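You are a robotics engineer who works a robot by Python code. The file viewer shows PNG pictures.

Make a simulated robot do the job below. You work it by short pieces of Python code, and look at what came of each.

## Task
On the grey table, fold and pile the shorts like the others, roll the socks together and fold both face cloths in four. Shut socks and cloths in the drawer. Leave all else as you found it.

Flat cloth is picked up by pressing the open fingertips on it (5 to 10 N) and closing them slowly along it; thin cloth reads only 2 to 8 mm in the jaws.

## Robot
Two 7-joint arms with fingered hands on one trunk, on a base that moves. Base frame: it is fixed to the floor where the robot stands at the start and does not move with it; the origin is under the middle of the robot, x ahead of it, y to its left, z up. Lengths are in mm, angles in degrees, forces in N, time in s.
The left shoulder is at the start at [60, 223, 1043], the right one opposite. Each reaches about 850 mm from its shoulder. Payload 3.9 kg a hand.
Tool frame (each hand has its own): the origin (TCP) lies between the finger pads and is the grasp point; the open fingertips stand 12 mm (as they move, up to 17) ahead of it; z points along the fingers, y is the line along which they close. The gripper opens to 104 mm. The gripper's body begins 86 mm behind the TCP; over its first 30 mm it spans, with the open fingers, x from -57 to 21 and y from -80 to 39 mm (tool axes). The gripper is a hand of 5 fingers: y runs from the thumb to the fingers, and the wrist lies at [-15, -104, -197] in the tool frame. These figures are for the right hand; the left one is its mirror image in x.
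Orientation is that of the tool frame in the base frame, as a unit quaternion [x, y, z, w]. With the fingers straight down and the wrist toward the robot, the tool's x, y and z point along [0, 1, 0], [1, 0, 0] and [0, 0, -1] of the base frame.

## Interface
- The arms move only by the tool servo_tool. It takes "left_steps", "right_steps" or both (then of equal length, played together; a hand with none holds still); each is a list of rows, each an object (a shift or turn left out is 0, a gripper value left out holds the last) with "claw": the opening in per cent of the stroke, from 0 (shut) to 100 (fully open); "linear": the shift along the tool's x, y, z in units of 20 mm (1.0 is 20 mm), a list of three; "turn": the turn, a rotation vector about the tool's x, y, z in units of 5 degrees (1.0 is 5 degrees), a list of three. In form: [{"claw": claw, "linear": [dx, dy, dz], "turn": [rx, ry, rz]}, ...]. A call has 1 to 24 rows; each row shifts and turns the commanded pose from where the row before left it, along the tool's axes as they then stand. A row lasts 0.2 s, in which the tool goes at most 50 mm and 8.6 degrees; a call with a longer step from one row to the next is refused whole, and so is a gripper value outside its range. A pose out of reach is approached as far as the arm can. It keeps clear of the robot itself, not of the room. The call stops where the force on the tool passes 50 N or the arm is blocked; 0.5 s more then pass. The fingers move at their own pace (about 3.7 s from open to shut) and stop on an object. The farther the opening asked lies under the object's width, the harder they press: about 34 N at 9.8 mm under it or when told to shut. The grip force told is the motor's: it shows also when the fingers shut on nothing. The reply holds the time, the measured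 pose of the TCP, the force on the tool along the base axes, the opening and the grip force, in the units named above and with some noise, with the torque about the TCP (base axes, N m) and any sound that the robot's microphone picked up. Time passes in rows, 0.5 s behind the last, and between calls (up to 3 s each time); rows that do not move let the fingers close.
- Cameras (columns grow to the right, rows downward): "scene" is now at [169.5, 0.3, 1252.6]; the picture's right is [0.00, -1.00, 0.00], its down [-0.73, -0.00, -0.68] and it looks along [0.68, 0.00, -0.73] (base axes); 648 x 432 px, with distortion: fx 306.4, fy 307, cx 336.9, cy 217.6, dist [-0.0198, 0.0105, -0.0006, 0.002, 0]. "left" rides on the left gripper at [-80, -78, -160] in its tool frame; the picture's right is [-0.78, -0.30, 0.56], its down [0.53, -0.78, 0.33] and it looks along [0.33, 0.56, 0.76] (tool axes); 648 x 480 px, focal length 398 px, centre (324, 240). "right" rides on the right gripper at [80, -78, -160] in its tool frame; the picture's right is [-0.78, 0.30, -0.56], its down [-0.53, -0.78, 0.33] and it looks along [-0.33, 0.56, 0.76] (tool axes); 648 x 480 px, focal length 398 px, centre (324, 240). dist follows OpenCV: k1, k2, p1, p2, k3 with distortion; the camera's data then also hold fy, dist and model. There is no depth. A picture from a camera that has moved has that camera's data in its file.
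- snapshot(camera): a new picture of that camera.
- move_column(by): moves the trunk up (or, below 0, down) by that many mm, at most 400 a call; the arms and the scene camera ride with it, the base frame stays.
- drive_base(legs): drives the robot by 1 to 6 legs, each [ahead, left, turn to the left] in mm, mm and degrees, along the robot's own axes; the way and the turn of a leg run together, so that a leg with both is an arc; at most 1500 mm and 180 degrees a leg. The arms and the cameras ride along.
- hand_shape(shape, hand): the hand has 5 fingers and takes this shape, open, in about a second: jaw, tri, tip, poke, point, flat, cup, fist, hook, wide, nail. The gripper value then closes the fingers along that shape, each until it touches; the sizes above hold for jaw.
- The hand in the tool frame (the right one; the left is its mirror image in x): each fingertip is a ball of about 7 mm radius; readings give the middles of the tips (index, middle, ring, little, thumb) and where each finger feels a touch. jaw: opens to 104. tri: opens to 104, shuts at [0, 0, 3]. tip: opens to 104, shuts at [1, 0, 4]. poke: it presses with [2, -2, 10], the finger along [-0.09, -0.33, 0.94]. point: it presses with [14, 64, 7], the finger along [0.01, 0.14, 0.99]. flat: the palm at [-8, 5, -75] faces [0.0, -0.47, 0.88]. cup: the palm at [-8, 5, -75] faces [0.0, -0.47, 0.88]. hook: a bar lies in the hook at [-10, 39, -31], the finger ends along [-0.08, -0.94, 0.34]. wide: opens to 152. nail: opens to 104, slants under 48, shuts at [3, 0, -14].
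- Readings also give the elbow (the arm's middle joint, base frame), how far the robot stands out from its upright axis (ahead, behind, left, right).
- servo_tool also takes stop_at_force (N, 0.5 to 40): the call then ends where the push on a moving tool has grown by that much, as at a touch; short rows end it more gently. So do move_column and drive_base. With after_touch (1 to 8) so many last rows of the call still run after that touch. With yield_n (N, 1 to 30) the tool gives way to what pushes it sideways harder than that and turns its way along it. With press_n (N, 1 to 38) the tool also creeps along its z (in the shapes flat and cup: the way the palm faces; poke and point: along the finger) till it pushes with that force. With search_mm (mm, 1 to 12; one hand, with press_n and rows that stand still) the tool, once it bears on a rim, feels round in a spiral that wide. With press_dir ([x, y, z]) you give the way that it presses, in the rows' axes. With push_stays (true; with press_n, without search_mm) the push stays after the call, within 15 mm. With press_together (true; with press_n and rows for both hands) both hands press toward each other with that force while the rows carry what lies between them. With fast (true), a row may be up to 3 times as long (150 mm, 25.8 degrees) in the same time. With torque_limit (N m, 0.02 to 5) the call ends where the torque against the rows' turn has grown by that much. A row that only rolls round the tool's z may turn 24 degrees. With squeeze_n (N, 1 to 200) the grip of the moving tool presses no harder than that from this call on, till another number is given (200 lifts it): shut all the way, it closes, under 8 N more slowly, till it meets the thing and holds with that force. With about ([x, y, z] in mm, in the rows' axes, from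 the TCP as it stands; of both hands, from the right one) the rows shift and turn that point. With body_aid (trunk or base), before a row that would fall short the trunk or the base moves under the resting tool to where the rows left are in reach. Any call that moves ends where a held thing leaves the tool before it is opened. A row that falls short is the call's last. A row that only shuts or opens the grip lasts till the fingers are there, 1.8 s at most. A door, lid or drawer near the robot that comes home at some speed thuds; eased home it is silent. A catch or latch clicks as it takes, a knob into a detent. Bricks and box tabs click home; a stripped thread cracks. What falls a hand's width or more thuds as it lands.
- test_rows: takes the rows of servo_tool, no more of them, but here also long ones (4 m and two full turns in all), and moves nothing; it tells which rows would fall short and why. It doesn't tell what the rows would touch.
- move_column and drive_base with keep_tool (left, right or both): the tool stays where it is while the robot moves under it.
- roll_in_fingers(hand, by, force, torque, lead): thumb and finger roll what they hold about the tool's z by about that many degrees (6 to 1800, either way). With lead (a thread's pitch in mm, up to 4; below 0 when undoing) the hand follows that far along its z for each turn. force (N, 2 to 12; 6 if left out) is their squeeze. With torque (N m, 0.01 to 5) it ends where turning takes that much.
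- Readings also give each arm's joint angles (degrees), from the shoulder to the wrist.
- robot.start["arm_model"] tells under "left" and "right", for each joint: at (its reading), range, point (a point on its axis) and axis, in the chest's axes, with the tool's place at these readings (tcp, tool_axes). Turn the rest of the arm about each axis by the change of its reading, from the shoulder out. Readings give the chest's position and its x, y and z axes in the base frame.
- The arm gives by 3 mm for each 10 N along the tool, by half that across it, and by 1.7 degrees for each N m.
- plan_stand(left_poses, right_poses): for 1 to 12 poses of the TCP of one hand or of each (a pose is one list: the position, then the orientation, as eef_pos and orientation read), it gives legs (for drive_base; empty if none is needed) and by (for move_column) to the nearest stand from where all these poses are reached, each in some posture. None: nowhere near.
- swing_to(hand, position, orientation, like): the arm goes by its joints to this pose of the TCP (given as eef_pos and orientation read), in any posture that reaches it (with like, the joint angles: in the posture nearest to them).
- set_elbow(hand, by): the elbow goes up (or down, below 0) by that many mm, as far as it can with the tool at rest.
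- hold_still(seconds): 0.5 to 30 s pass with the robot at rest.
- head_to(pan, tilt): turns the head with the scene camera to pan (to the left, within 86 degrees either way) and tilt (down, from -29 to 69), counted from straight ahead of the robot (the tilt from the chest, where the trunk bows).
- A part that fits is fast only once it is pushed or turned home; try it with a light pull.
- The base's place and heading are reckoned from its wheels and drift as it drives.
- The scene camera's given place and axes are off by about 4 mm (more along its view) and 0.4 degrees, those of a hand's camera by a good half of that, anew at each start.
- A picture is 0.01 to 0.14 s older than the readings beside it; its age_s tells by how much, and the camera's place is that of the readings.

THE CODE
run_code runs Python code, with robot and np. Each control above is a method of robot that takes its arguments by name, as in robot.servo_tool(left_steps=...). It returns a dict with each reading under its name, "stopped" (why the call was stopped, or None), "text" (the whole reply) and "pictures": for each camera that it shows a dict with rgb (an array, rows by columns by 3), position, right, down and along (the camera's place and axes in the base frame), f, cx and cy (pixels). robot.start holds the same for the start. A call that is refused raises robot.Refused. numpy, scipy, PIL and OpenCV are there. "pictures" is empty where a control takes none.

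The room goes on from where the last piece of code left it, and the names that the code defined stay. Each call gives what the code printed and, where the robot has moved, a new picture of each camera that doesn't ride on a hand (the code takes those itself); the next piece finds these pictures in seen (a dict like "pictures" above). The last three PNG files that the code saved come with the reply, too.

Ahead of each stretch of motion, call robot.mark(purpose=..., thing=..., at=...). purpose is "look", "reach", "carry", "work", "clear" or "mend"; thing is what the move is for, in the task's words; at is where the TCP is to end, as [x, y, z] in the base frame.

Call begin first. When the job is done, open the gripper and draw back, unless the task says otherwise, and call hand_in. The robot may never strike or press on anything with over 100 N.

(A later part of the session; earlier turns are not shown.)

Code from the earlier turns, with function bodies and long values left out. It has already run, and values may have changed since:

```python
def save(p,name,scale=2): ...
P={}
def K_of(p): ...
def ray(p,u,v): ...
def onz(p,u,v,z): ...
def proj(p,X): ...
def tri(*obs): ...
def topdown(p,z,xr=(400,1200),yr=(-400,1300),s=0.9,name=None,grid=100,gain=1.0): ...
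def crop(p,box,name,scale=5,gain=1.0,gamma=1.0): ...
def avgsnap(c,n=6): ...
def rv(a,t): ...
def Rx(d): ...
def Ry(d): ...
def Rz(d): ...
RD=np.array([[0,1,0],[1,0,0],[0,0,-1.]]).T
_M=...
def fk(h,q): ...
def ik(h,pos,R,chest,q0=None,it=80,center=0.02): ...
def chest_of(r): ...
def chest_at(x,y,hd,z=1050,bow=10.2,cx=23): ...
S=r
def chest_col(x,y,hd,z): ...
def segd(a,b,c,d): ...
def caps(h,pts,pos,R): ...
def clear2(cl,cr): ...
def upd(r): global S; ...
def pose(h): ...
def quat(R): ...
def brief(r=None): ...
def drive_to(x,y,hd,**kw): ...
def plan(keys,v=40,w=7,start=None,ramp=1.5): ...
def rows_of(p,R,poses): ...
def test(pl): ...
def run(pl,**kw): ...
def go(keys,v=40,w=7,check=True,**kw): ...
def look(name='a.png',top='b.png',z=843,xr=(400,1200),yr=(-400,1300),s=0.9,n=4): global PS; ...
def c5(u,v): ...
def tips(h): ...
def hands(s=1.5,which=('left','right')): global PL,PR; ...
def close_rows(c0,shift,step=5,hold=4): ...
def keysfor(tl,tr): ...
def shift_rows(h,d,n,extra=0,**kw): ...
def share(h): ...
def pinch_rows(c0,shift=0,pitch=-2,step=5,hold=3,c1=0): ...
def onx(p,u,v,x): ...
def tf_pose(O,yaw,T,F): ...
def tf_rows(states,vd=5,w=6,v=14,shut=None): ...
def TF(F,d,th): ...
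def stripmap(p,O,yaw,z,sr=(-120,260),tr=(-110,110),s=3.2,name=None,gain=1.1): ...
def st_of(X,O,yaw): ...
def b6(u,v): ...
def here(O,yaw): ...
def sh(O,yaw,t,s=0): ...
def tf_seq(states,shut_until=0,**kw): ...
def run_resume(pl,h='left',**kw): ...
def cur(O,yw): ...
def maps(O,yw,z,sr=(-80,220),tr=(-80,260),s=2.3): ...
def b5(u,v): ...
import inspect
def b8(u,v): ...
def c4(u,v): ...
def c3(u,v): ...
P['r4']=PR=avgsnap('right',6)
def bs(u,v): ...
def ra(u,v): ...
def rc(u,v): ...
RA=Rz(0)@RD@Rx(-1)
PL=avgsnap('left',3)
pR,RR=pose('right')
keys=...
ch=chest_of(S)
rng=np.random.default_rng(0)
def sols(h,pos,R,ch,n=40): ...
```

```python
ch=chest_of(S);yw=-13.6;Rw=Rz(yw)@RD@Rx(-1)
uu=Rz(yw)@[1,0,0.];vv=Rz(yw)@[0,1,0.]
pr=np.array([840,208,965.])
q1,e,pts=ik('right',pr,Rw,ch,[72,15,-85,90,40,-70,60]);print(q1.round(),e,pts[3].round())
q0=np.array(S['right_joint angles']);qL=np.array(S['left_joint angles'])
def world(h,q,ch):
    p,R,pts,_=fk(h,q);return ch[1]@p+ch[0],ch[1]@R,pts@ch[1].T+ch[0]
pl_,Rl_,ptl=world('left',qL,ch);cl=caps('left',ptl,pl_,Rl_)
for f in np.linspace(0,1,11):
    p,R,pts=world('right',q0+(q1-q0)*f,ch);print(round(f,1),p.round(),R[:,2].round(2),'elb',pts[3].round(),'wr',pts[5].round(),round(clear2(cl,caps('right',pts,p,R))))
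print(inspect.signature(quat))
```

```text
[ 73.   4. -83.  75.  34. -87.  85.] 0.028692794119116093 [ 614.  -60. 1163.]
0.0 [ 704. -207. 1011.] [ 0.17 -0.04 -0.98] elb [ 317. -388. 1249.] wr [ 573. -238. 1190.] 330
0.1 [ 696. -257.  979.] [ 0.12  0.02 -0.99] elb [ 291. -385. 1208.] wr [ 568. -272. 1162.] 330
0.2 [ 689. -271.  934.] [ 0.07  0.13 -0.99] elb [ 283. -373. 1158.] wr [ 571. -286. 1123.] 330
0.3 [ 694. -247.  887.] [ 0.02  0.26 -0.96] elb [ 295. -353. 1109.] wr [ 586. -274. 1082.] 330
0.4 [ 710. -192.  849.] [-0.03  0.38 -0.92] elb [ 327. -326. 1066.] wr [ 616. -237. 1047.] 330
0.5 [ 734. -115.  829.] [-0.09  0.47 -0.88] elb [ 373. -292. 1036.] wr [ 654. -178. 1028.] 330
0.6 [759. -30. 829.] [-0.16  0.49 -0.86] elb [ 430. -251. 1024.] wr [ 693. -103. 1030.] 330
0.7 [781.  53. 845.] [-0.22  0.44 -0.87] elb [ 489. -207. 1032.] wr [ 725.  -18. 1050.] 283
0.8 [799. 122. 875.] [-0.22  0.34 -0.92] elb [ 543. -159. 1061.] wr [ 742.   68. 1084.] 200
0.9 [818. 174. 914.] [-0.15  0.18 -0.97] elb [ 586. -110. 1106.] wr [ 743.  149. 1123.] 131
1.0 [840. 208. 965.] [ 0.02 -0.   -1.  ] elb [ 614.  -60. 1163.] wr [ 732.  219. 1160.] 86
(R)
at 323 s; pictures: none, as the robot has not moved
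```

```python
m=_M['right'];print(np.round(m['ax'],2),np.round(m['pt']))
p0,R0=pose('right')
for q,e in sols('right',p0,R0,ch,60):
    if q[5]<0: print(q.round(),e.round())
# self-motion by continuation
q=q0.copy()
for sgn in (1,-1):
    q=q0.copy();print('dir',sgn);nprev=None
    for i in range(120):
        p,Rq,pts,axs=fk('right',q);J=np.r_[np.cross(axs,p-pts).T/300,axs.T];n=np.linalg.svd(J)[2][-1]
        n*= (sgn*np.sign(n[0])) if nprev is None else np.sign(n@nprev);nprev=n
        q=q+2.5*n
        if i%10==9: print('  ',q.round(),world('right',q,ch)[2][3].round())
```

```text
[[ 0.   -1.   -0.  ]
 [ 0.17  0.   -0.99]
 [ 0.63 -0.77  0.11]
 [-0.42 -0.23  0.88]
 [ 0.12  0.94  0.31]
 [-0.64  0.31 -0.7 ]
 [ 0.74  0.   -0.68]] [[  38. -154.    0.]
 [  38. -223.    0.]
 [ 100. -299.   11.]
 [ 259. -462.   44.]
 [ 288. -376.   82.]
 [ 313. -182.  145.]
 [ 353. -181.  107.]]
[  3.  40.  17. 123.  47. -82.  -2.] [ 333. -276. 1012.]
[ 84.  90. -98. 123.  52. -40.  37.] [ 320. -388. 1252.]
[-50.  90.  37. 123.  52. -40.  37.] [ 320. -388. 1252.]
[ 13.  90. -27. 123.  52. -39.  37.] [ 320. -388. 1252.]
[  20.    7.   33.  123.   26. -106.  -34.] [ 424. -113.  958.]
[-17. 102.  -4. 123.  46. -30.  51.] [ 339. -382. 1312.]
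[-26. 127. -12. 123.  -2. -18. 116.] [ 402. -325. 1422.]
[  46.  -18.   60.  123.   -7. -113.  -75.] [ 535.   27. 1046.]
dir 1
   [-27.  88.  15. 124.  53. -41.  35.] [ 316. -388. 1244.]
   [-12.  80.   5. 124.  54. -48.  27.] [ 309. -384. 1199.]
   [ -6.  65.   9. 124.  54. -61.  15.] [ 305. -358. 1118.]
   [ -1.  49.  14. 124.  50. -75.   4.] [ 318. -311. 1045.]
   [  5.  34.  20. 124.  45. -88.  -7.] [ 344. -249.  992.]
   [ 12.  20.  26. 124.  37. -98. -20.] [ 381. -179.  962.]
   [  19.    7.   34.  124.   27. -107.  -33.] [ 423. -111.  957.]
   [  28.   -4.   42.  124.   15. -112.  -48.] [464. -51. 973.]
   [  37.  -13.   51.  124.    3. -114.  -63.] [ 503.   -2. 1006.]
   [  48.  -20.   62.  124.   -9. -114.  -77.] [ 537.   34. 1052.]
   [  59.  -24.   74.  124.  -20. -111.  -91.] [ 565.   58. 1106.]
   [  73.  -26.   87.  124.  -30. -105. -103.] [ 587.   69. 1167.]
dir -1
   [-63.  89.  49. 124.  52. -40.  36.] [ 317. -388. 1251.]
   [-81.  90.  67. 124.  52. -39.  37.] [ 318. -388. 1252.]
   [-98.  90.  85. 124.  52. -39.  37.] [ 318. -388. 1252.]
   [-116.   90.  102.  124.   52.  -39.   37.] [ 318. -388. 1253.]
   [-134.   90.  120.  124.   52.  -39.   37.] [ 318. -388. 1254.]
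   [-152.   89.  138.  124.   52.  -39.   37.] [ 319. -388. 1255.]
   [-169.   89.  155.  124.   52.  -39.   38.] [ 319. -388. 1257.]
   [-187.   87.  172.  124.   51.  -37.   40.] [ 322. -388. 1267.]
   [-197.   76.  175.  124.   45.  -28.   54.] [ 342. -379. 1323.]
   [-200.   67.  172.  124.   33.  -22.   72.] [ 363. -363. 1367.]
   [-203.   60.  170.  124.   18.  -19.   91.] [ 381. -347. 1395.]
   [-205.   55.  168.  124.    3.  -17.  110.] [ 396. -331. 1416.]
at 323 s; pictures: none, as the robot has not moved
```

```python
for tgt,Rt in (((735,-150,1020),Rz(18)@Ry(-6)@RD),((750,-100,1040),Rz(14)@Ry(-6)@RD),((770,-40,1060),Rz(10)@Ry(-4)@RD)):
  for qs in ([60,70,-75,120,50,-55,45],[40,70,-55,120,50,-55,45],[80,70,-95,120,50,-55,45]):
    q1,e,pts=ik('right',tgt,Rt,ch,qs,center=0)
    zs=[world('right',q0+(q1-q0)*f,ch)[0] for f in np.linspace(0,1,21)]
    i=int(np.argmin([z[2] for z in zs]));print(tgt,q1.round(),round(e,1),pts[3].round(),'lowest',zs[i].round())
```

```text
(735, -150, 1020) [ 65.  79. -72. 119.  63. -47.  30.] 0.0 [ 376. -378. 1228.] lowest [ 712. -193. 1006.]
(735, -150, 1020) [ 47.  77. -51. 119.  62. -51.  27.] 0.0 [ 373. -376. 1205.] lowest [ 711. -202. 1008.]
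(735, -150, 1020) [ 83.  80. -92. 119.  63. -44.  32.] 0.0 [ 378. -379. 1246.] lowest [ 713. -184. 1004.]
(750, -100, 1040) [ 67.  70. -70. 121.  55. -59.  43.] 0.0 [ 422. -362. 1214.] lowest [ 710. -196. 1006.]
(750, -100, 1040) [ 52.  67. -51. 121.  54. -65.  38.] 0.0 [ 420. -355. 1178.] lowest [ 710. -202. 1007.]
(750, -100, 1040) [ 85.  71. -90. 121.  56. -54.  47.] 0.0 [ 425. -364. 1245.] lowest [ 712. -183. 1004.]
(770, -40, 1060) [ 72.  57. -69. 118.  52. -73.  52.] 0.0 [ 489. -323. 1202.] lowest [ 717. -182.  996.]
(770, -40, 1060) [ 59.  52. -52. 118.  49. -80.  46.] 0.0 [ 488. -309. 1156.] lowest [ 713. -201.  994.]
(770, -40, 1060) [ 87.  58. -88. 118.  55. -66.  58.] 0.0 [ 489. -328. 1248.] lowest [ 715. -175.  996.]
at 323 s; pictures: none, as the robot has not moved
```

```python
robot.mark(purpose='reach',thing='yellow face cloth',at=[840,208,870])
r=upd(robot.swing_to(hand='right',position=[750,-100,1040],orientation=list(quat(Rz(14)@Ry(-6)@RD)),like=[67,70,-70,121,55,-59,43]));brief()
keys={'right':[((810,100,1000),Rz(-3)@RD,64),((838,206,925),Rw,64)],
      'left':[((786,487,880),Rz(-7)@RD@Rx(-1),0),((781,483,872),Rw,0)]}
pl=plan(keys,40,7);print(test(pl))
```

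```text
t 327.9 stopped: None base [290.7, 166.7, 0.3] chest [260.5, 162.9, 1256.2]
  left [790.7, 491.1, 886.4] F [0.0, -0.6, 0.0] open 6.1 grip 20.4 q [58, 62, -80, 99, 41, -47, 54] elb [442.0, 668.0, 1170.0]
  right [750.1, -100.6, 1039.8] F [0.3, -0.2, 0.2] open 61.2 grip 0.1 q [65, 70, -67, 121, 56, -60, 42] elb [421.0, -362.0, 1210.0]
every row is in reach
at 328 s; pictures: scene
```

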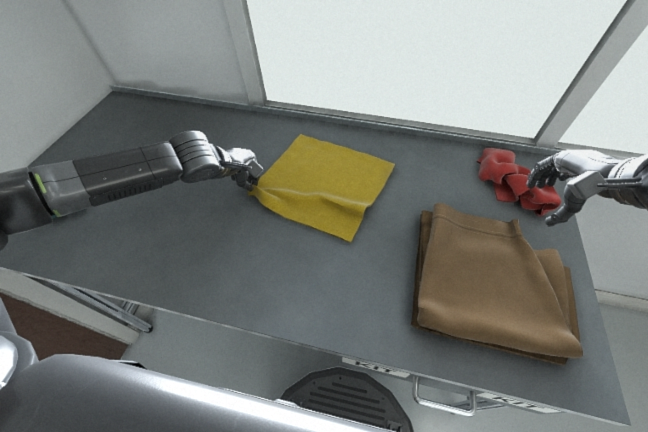

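```python
P['r5']=avgsnap('right',3)
r=run(pl);brief()
robot.mark(purpose='work',thing='yellow face cloth: spread the corner',at=[766,487,869])
n=7
rows=[{'claw':0}]*2+[{'claw':5*(i+1),'linear':[0,-18/n/20,0]} for i in range(n)]+[{'claw':35}]
r=upd(robot.servo_tool(left_steps=rows,press_n=4));brief();print(tips('left').round())
look(None,'b.png',856,(640,1100),(80,600),2.2)
hands(1.2)
```

```text
t 331.1 stopped: None base [290.7, 166.7, 0.3] chest [261.5, 165.4, 1257.0]
  left [781.5, 483.2, 872.1] F [-0.2, -0.3, -0.2] open 5.8 grip 20.1 q [58, 64, -83, 98, 50, -37, 36] elb [437.0, 671.0, 1174.0]
  right [838.7, 207.2, 925.0] F [0.1, -0.1, -0.1] open 68.0 grip 0.1 q [65, 4, -80, 74, 26, -86, 83] elb [600.0, -59.0, 1124.0]
   left joints allow a turn about the tool's z of : [10.0, -160.0]
   right joints allow a turn about the tool's z of : [50.0, -120.0]
t 333.7 stopped: None base [290.7, 166.7, 0.3] chest [261.3, 165.1, 1257.0]
  left [763.9, 486.9, 867.4] F [0.5, -0.6, 1.5] open 29.9 grip 9.7 q [56, 66, -83, 101, 47, -36, 39] elb [424.0, 678.0, 1176.0]
  right [838.8, 206.9, 925.1] F [0.5, 0.1, 0.1] open 68.0 grip 0.1 q [65, 3, -80, 74, 26, -86, 83] elb [600.0, -58.0, 1124.0]
   left joints allow a turn about the tool's z of : [10.0, -160.0]
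[[778. 478. 866.]
 [787. 493. 866.]
 [793. 509. 868.]
 [798. 523. 879.]
 [761. 485. 870.]]
at 334 s; pictures: scene, b.png, c.png
```

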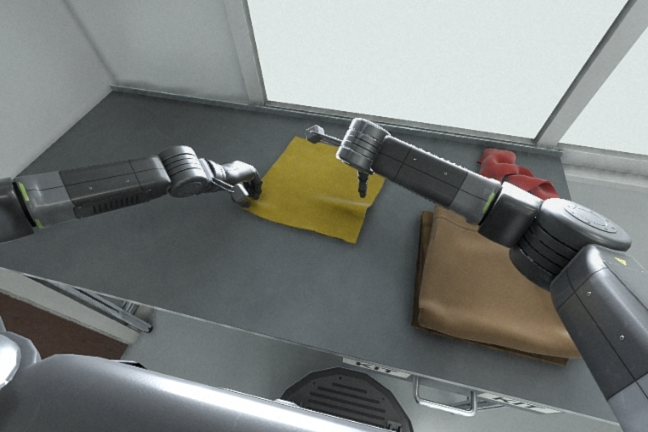

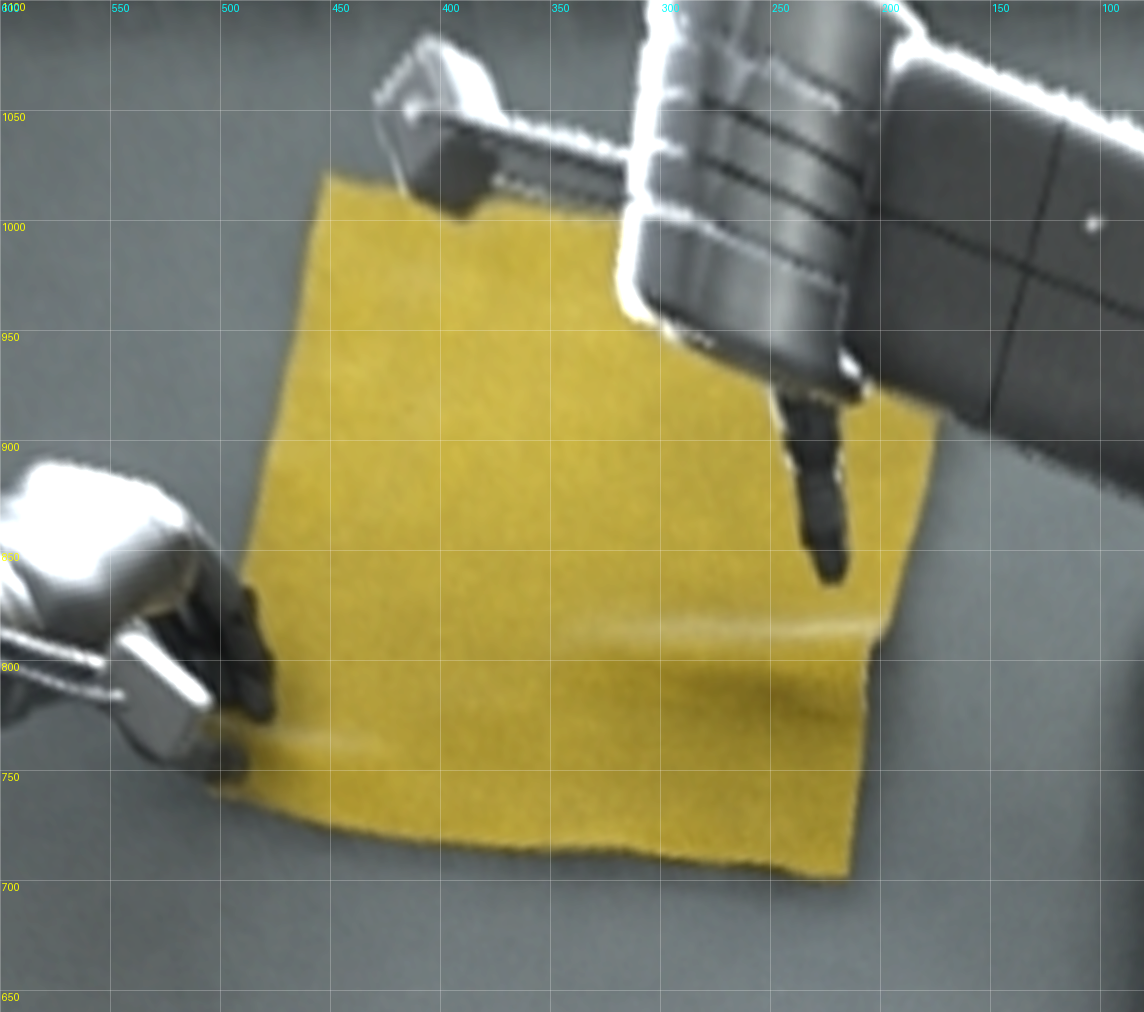

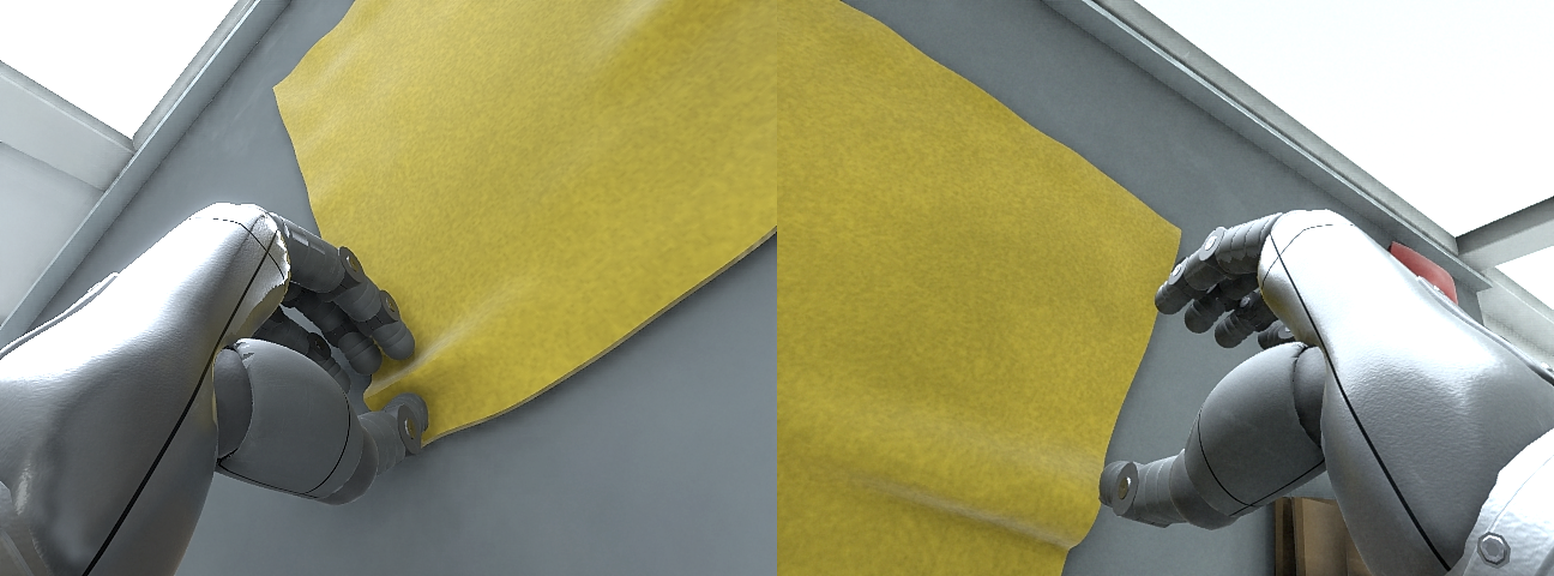

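```python
Dl=onz(PL,274/1.2,88/1.2,856);Cr=onz(PR,(1182-777)/1.2,232/1.2,855);print('D',Dl.round(),'C',Cr.round())
r=upd(robot.hold_still(seconds=0.5)) if False else None
yw=-11;Rw=Rz(yw)@RD@Rx(-1)
robot.mark(purpose='reach',thing='yellow face cloth',at=[872,453,870])
r=go({'left':[((768,486,888),None,45),((872,453,905),Rw,72)]},v=[12,30]);brief()
look(None,'b.png',856,(640,1100),(80,600),2.2)
hands(1.2)
```

```text
D [1029.  452.  856.] C [972. 156. 855.]
t 336.4 stopped: None base [290.7, 166.7, 0.3] chest [261.9, 165.1, 1257.0]
  left [871.3, 453.6, 904.9] F [-0.3, -0.6, 0.1] open 76.0 grip 0.0 q [65, 50, -79, 82, 58, -44, 29] elb [504.0, 625.0, 1165.0]
  right [838.5, 207.1, 925.3] F [0.1, 0.1, 0.2] open 68.0 grip 0.1 q [65, 4, -80, 74, 26, -86, 83] elb [600.0, -59.0, 1124.0]
   left joints allow a turn about the tool's z of : [80.0, -130.0]
at 336 s; pictures: scene, b.png, c.png
```

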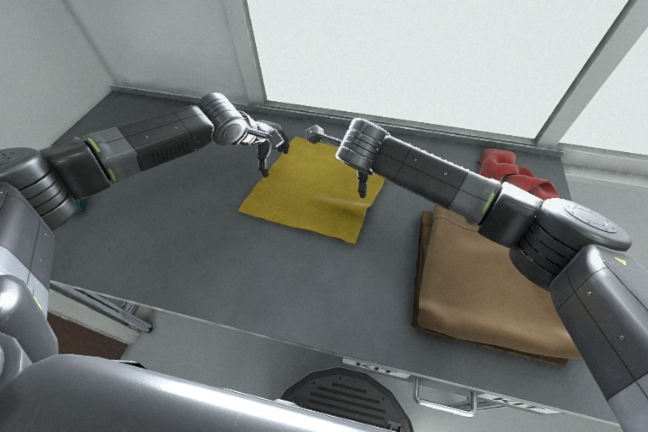

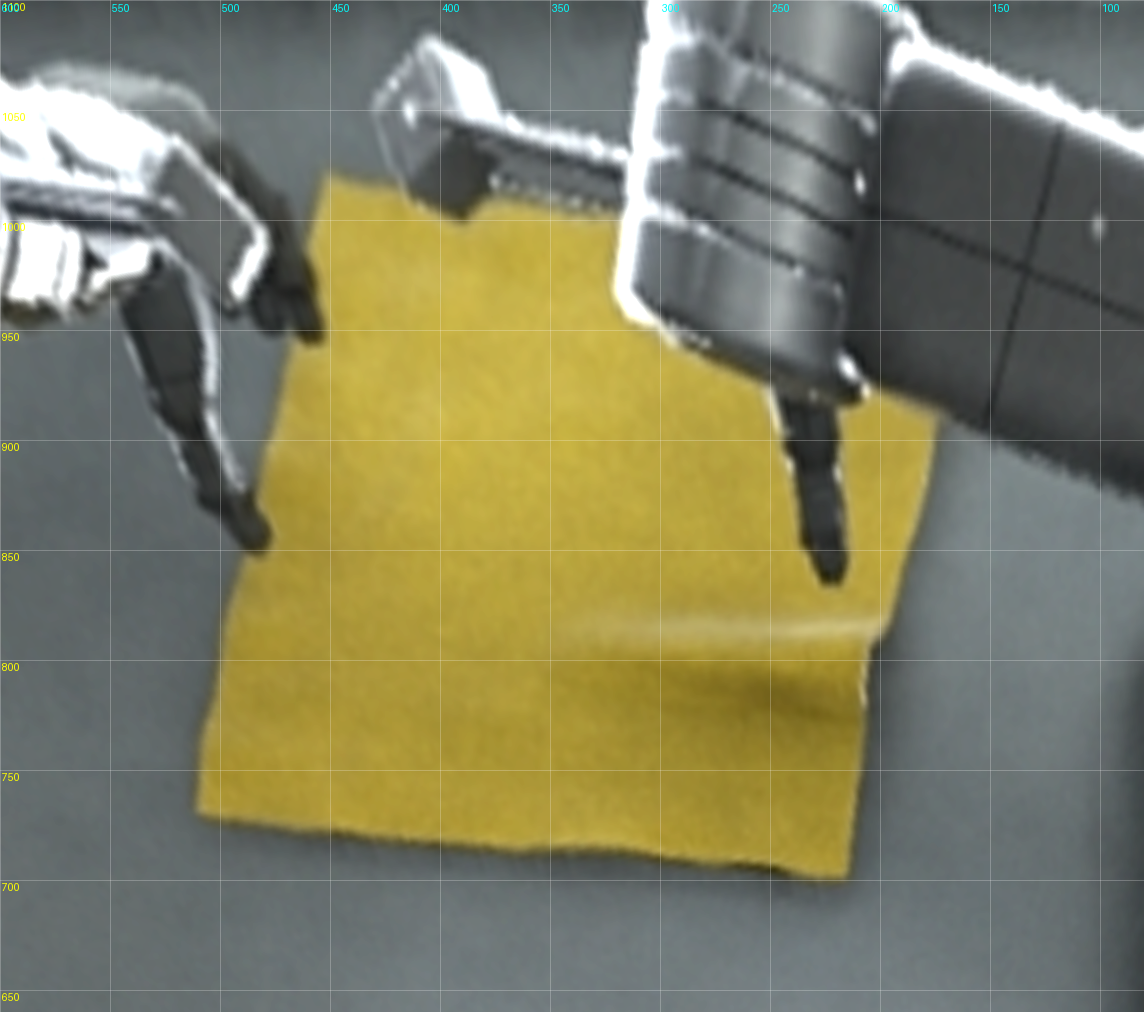

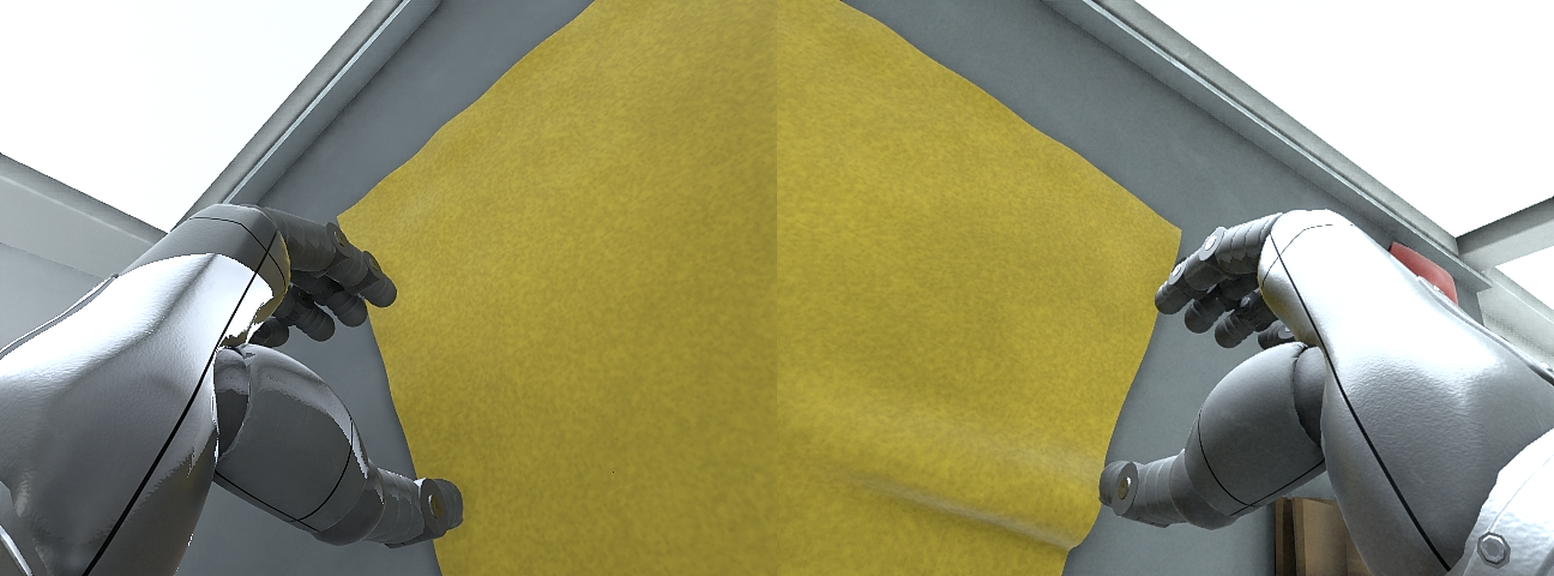

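```python
print(onz(PL,337/1.2,216/1.2,856).round())
yw=-10;Rw=Rz(yw)@RD@Rx(-1)
r=go({'left':[((873,455,869),Rw,73)],'right':[((833,207,869),Rw,64)]},v=16)
r=upd(robot.servo_tool(left_steps=[{'claw':73}]*3,right_steps=[{'claw':64}]*3,press_n=7));brief();print(share('left'),share('right'))
print(tips('left').round(),tips('right').round())
hands(1.2)
```

```text
[1024.  453.  856.]
t 339.1 stopped: None base [290.7, 166.7, 0.3] chest [260.5, 164.3, 1256.9]
  left [873.4, 454.3, 869.2] F [-0.1, -0.8, 6.3] open 76.7 grip 0.1 q [63, 47, -81, 77, 55, -40, 31] elb [508.0, 615.0, 1151.0]
  right [833.4, 207.4, 869.8] F [0.4, -0.2, 6.0] open 67.3 grip 0.1 q [61, 4, -82, 71, 22, -78, 82] elb [588.0, -59.0, 1098.0]
   left_mean force : [-0.24, -0.81, 5.13]
   right_mean force : [0.65, -0.32, 5.52]
   left joints allow a turn about the tool's z of : [70.0, -120.0]
   right joints allow a turn about the tool's z of : [50.0, -110.0]
[ 13. -17.  -2.] [ -0. -29.  -3.]
[[918. 440. 866.]
 [920. 458. 866.]
 [923. 475. 870.]
 [926. 488. 882.]
 [828. 462. 866.]] [[874. 206. 867.]
 [871. 190. 867.]
 [868. 175. 870.]
 [869. 159. 883.]
 [793. 214. 866.]]
at 339 s; pictures: scene, c.png
```

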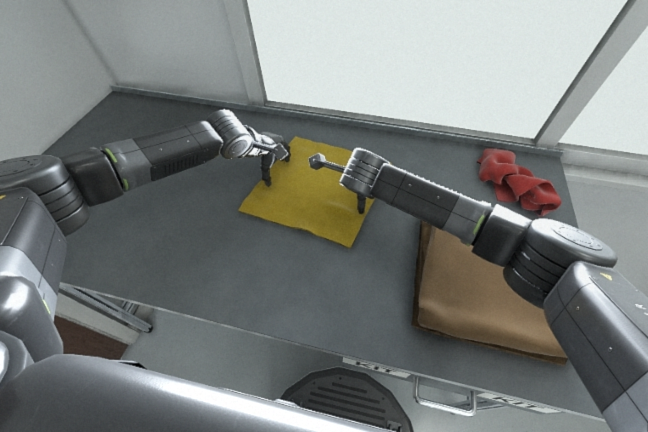

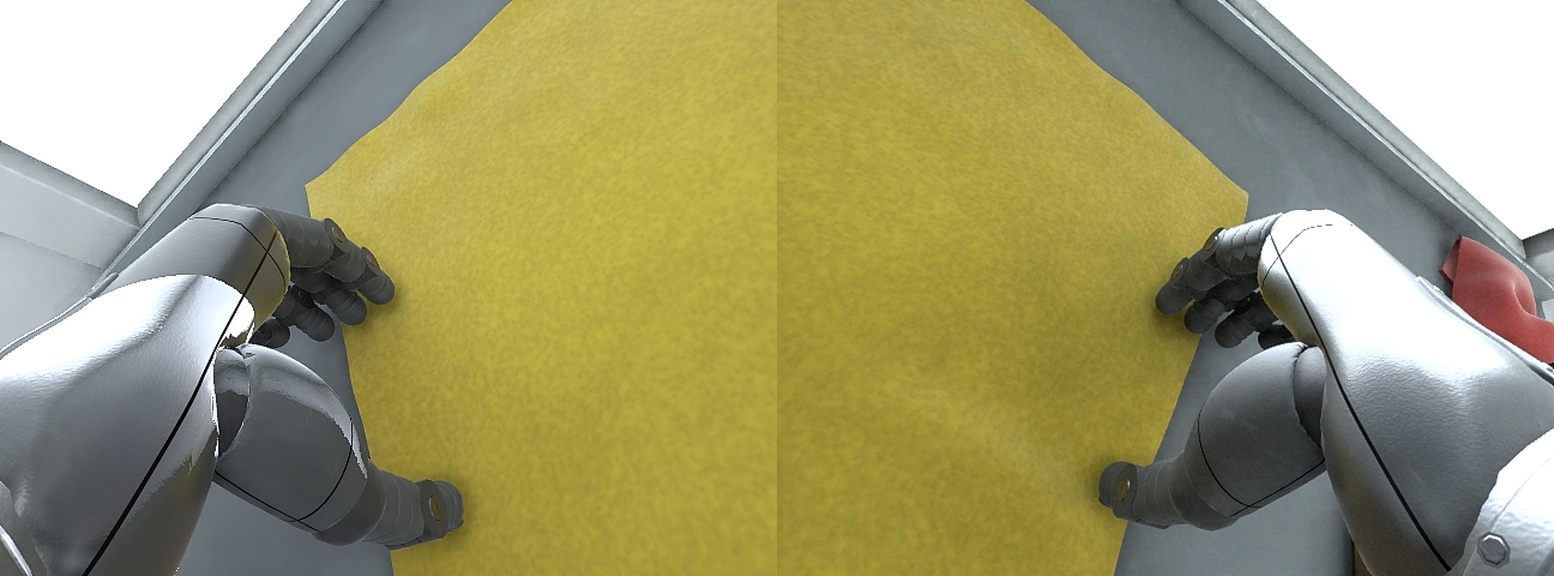

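```python
look(None,'b.png',855,(640,1100),(80,600),2.2)
print('D',onz(PL,305/1.2,186/1.2,855).round(),'C',onz(PR,(1249-777)/1.2,192/1.2,855).round())
```

```text
D [1027.  454.  855.] C [976. 155. 855.]
at 339 s; pictures: b.png
```

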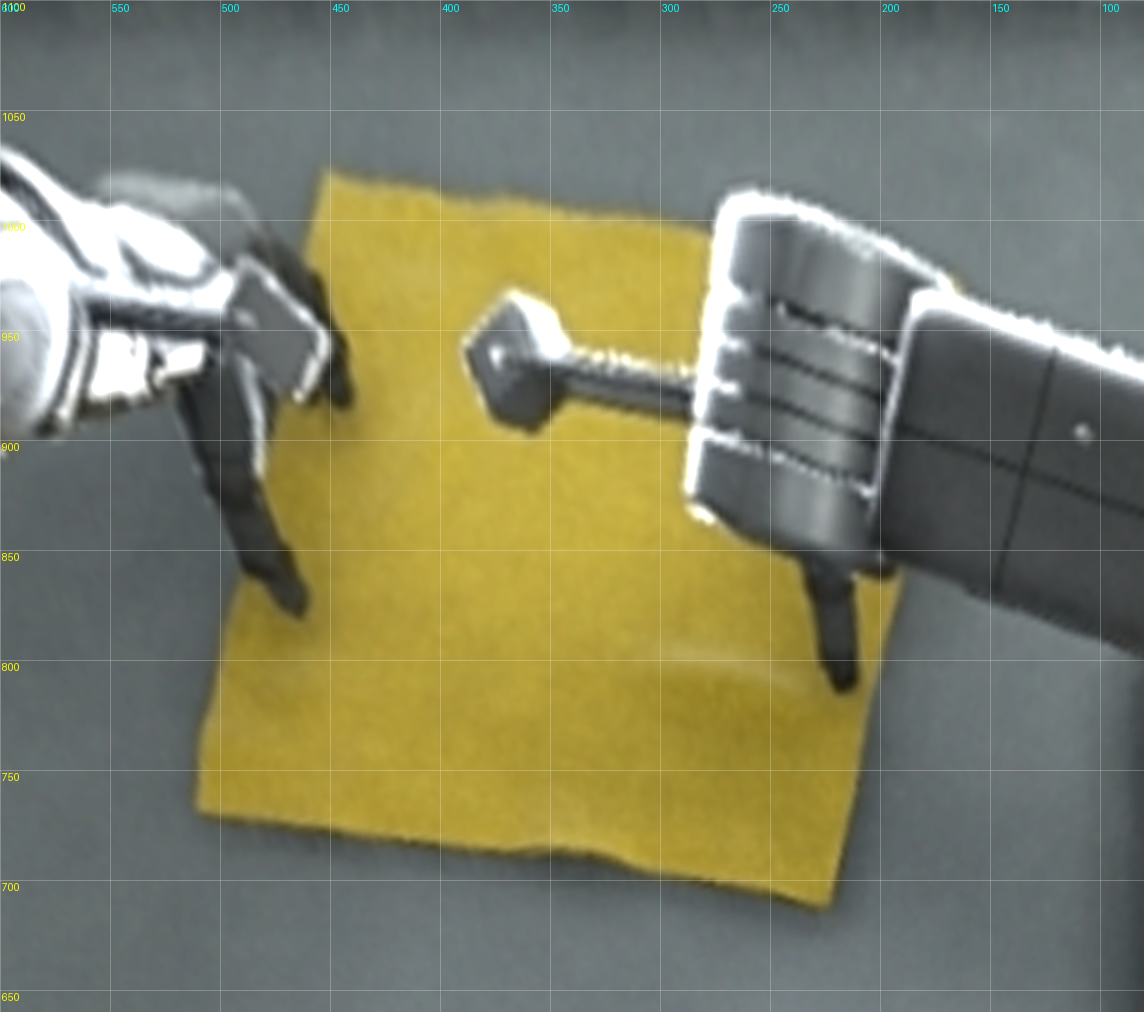

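```python
robot.mark(purpose='work',thing='yellow face cloth: first fold',at=[880,455,990])
L=pinch_rows(73,0,-0.5,step=5,hold=3);Rr=pinch_rows(64,0,-0.3,step=64/15+1e-6,hold=3);print(len(L),len(Rr))
r=upd(robot.servo_tool(left_steps=L,right_steps=Rr,press_n=7,squeeze_n=20));brief();print(S['left_fingertips'],S['right_fingertips'])
hands(1.2);look(None,'b.png',855,(640,1100),(80,600),2.2)
```

```text
18 18
t 346.8 stopped: None base [290.7, 166.7, 0.3] chest [259.8, 164.4, 1256.9]
  left [874.4, 454.0, 868.3] F [0.2, -0.3, 8.0] open 11.5 grip 19.9 q [62, 48, -81, 77, 54, -39, 32] elb [507.0, 616.0, 1149.0]
  right [833.7, 207.8, 868.4] F [0.5, -0.5, 8.5] open 9.4 grip 20.0 q [60, 4, -82, 71, 21, -78, 82] elb [586.0, -59.0, 1096.0]
   left_mean force : [0.25, -0.37, 7.38]
   right_mean force : [0.88, -0.09, 7.55]
   left joints allow a turn about the tool's z of : [10.0, -120.0]
   right joints allow a turn about the tool's z of : [50.0, -120.0]
[[-6.0, 12.9, 3.3], [11.8, 12.8, 3.2], [28.2, 8.9, -0.5], [43.2, 11.1, -11.2], [-1.4, -2.7, -0.5]] [[6.5, 11.9, 3.4], [-10.6, 9.5, 2.2], [-26.8, 7.2, -0.5], [-43.4, 8.6, -11.6], [1.0, -5.7, -0.2]]
at 347 s; pictures: scene, c.png, b.png
```

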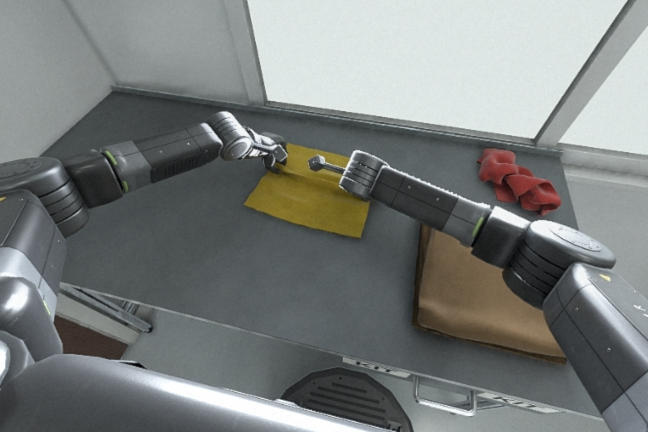

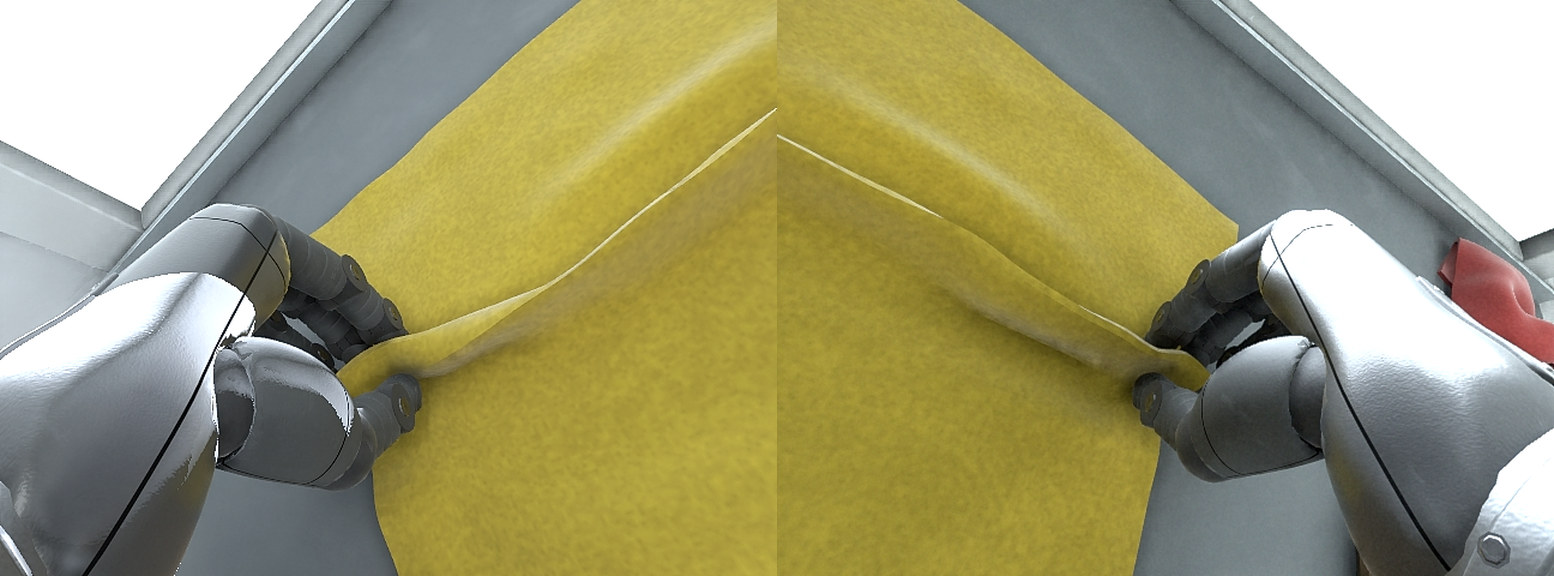

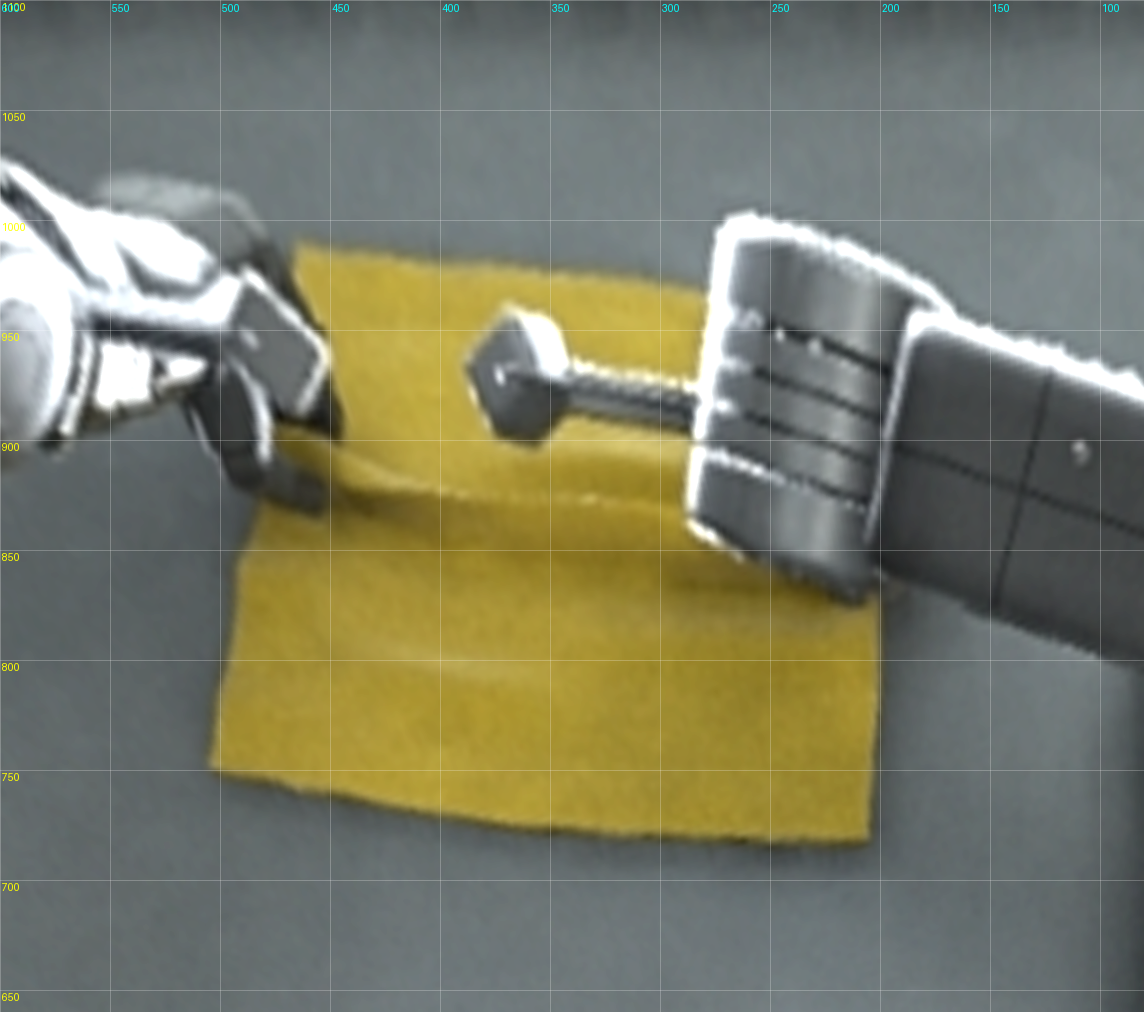

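```python
t=tips('left');Fc=(t[0]+t[1])/2;print(Fc.round(1),t[4].round(1))
pL,RL=pose('left');OF=tuple((pL+RL@[0,12.8,3.3])[:2]);print(OF)
st=[(OF,yw,*TF((0,865.5),15.6,-1.5)),(OF,yw,*TF((0,865.5),17,10)),(OF,yw,*TF((0,865.5),46,11))]
sq=tf_seq(st,0,v=9,w=5,vd=5);sq+=[sq[-1]]
print([(s[0].round(1).tolist(),s[2]) for s in sq])
robot.mark(purpose='mend',thing='yellow face cloth: even out the left pinch',at=sq[-1][0].round().tolist())
r=upd(robot.servo_tool(left_steps=rows_of(pL,RL,sq),press_n=4));brief();print(tips('left').round())
hands(1.5,('left',));look(None,'b.png',855,(640,1100),(80,600),2.2)
```

```text
[887.7 454.6 865.4] [871.5 453.1 868.7]
(np.float64(887.1098016481841), np.float64(451.76435044652897))
[([879.3, 453.1, 869.3], 1.5), ([879.4, 453.1, 869.9], 2.0), ([879.5, 453.1, 870.4], 2.4), ([877.1, 453.5, 870.9], 7.1), ([874.8, 453.9, 871.3], 11.7), ([872.5, 454.3, 871.8], 16.3), ([870.2, 454.8, 872.3], 21.0), ([867.8, 455.2, 872.8], 25.6), ([865.5, 455.6, 873.3], 30.3), ([865.5, 455.6, 873.3], 30.3)]
t 349.2 stopped: None base [290.7, 166.7, 0.3] chest [259.7, 164.4, 1256.9]
  left [864.9, 456.0, 873.3] F [-1.5, 0.2, 5.6] open 33.1 grip 0.1 q [67, 43, -82, 70, 67, -52, 21] elb [532.0, 595.0, 1160.0]
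  right [833.5, 207.5, 868.9] F [0.3, -0.3, 7.7] open 5.8 grip 19.7 q [60, 4, -82, 71, 21, -78, 82] elb [586.0, -60.0, 1096.0]
   left joints allow a turn about the tool's z of : [50.0, -100.0]
[[886. 446. 864.]
 [891. 462. 865.]
 [892. 480. 869.]
 [900. 494. 881.]
 [841. 460. 874.]]
at 349 s; pictures: scene, c.png, b.png
```

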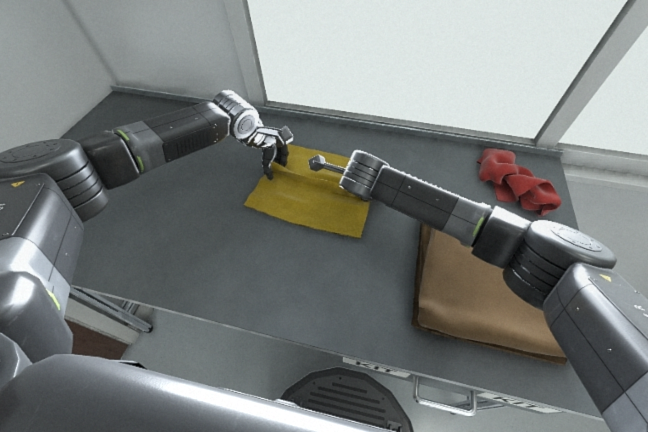

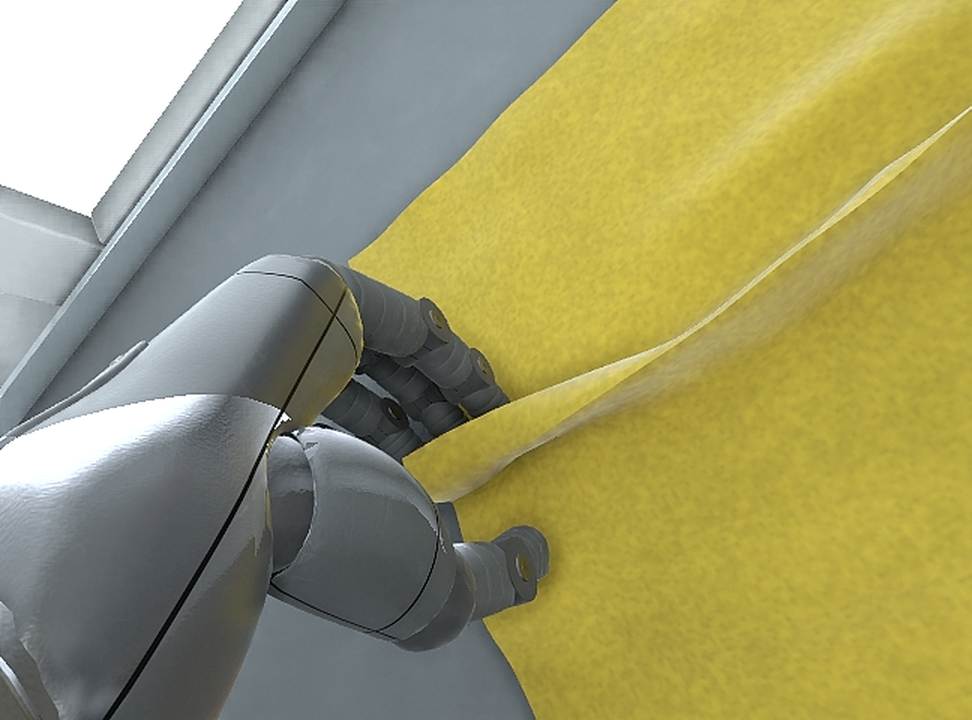

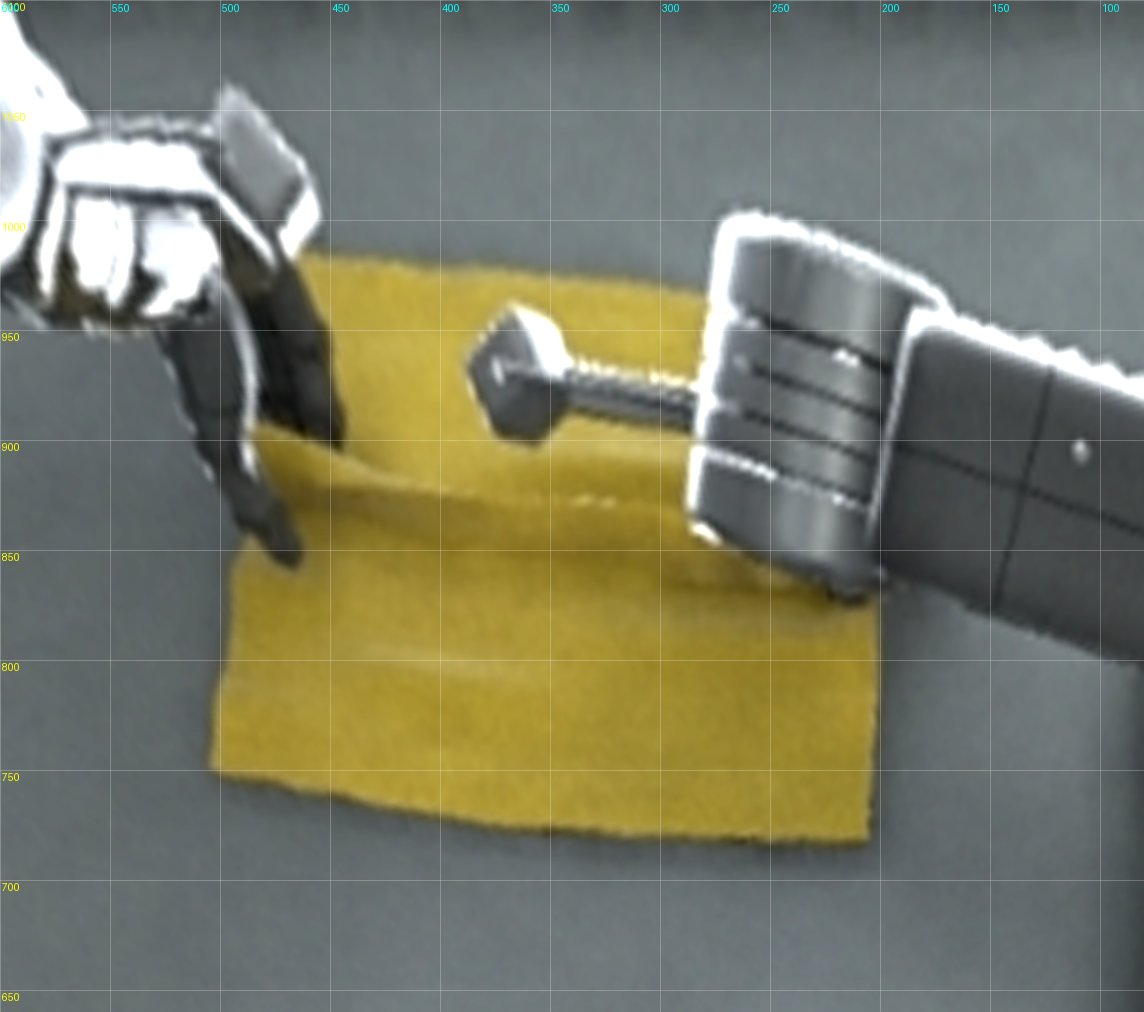

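```python
pL,RL=pose('left')
st=[(OF,yw,*TF((0,865),46,11)),(OF,yw,*TF((0,865.5),46,-3)),(OF,yw,*TF((0,866),30,-6)),(OF,yw,*TF((0,866),14.5,-11))]
sq=tf_seq(st,0,v=9,w=4,vd=4);sq+=[sq[-1]]*3
robot.mark(purpose='work',thing='yellow face cloth: first fold',at=sq[-1][0].round().tolist())
r=upd(robot.servo_tool(left_steps=rows_of(pL,RL,sq),press_n=7));brief();print(tips('left').round(),share('left'))
hands(1.2);look(None,'b.png',855,(640,1100),(80,600),2.2)
```

```text
t 352.6 stopped: None base [290.7, 166.7, 0.3] chest [259.6, 164.5, 1256.9]
  left [879.3, 452.6, 867.0] F [-1.6, -0.2, 6.9] open 11.9 grip 19.6 q [56, 50, -77, 81, 40, -32, 41] elb [488.0, 623.0, 1134.0]
  right [833.4, 207.5, 868.9] F [0.1, -0.1, 7.6] open 5.8 grip 20.2 q [60, 4, -82, 71, 21, -78, 82] elb [586.0, -60.0, 1096.0]
   left_mean force : [-2.03, -0.52, 6.72]
   right_mean force : [0.33, 0.1, 7.59]
   left joints allow a turn about the tool's z of : [10.0, -140.0]
[[893. 444. 865.]
 [895. 462. 866.]
 [892. 479. 869.]
 [894. 494. 880.]
 [876. 452. 866.]] [11. -2. -1.]
at 353 s; pictures: scene, c.png, b.png
```

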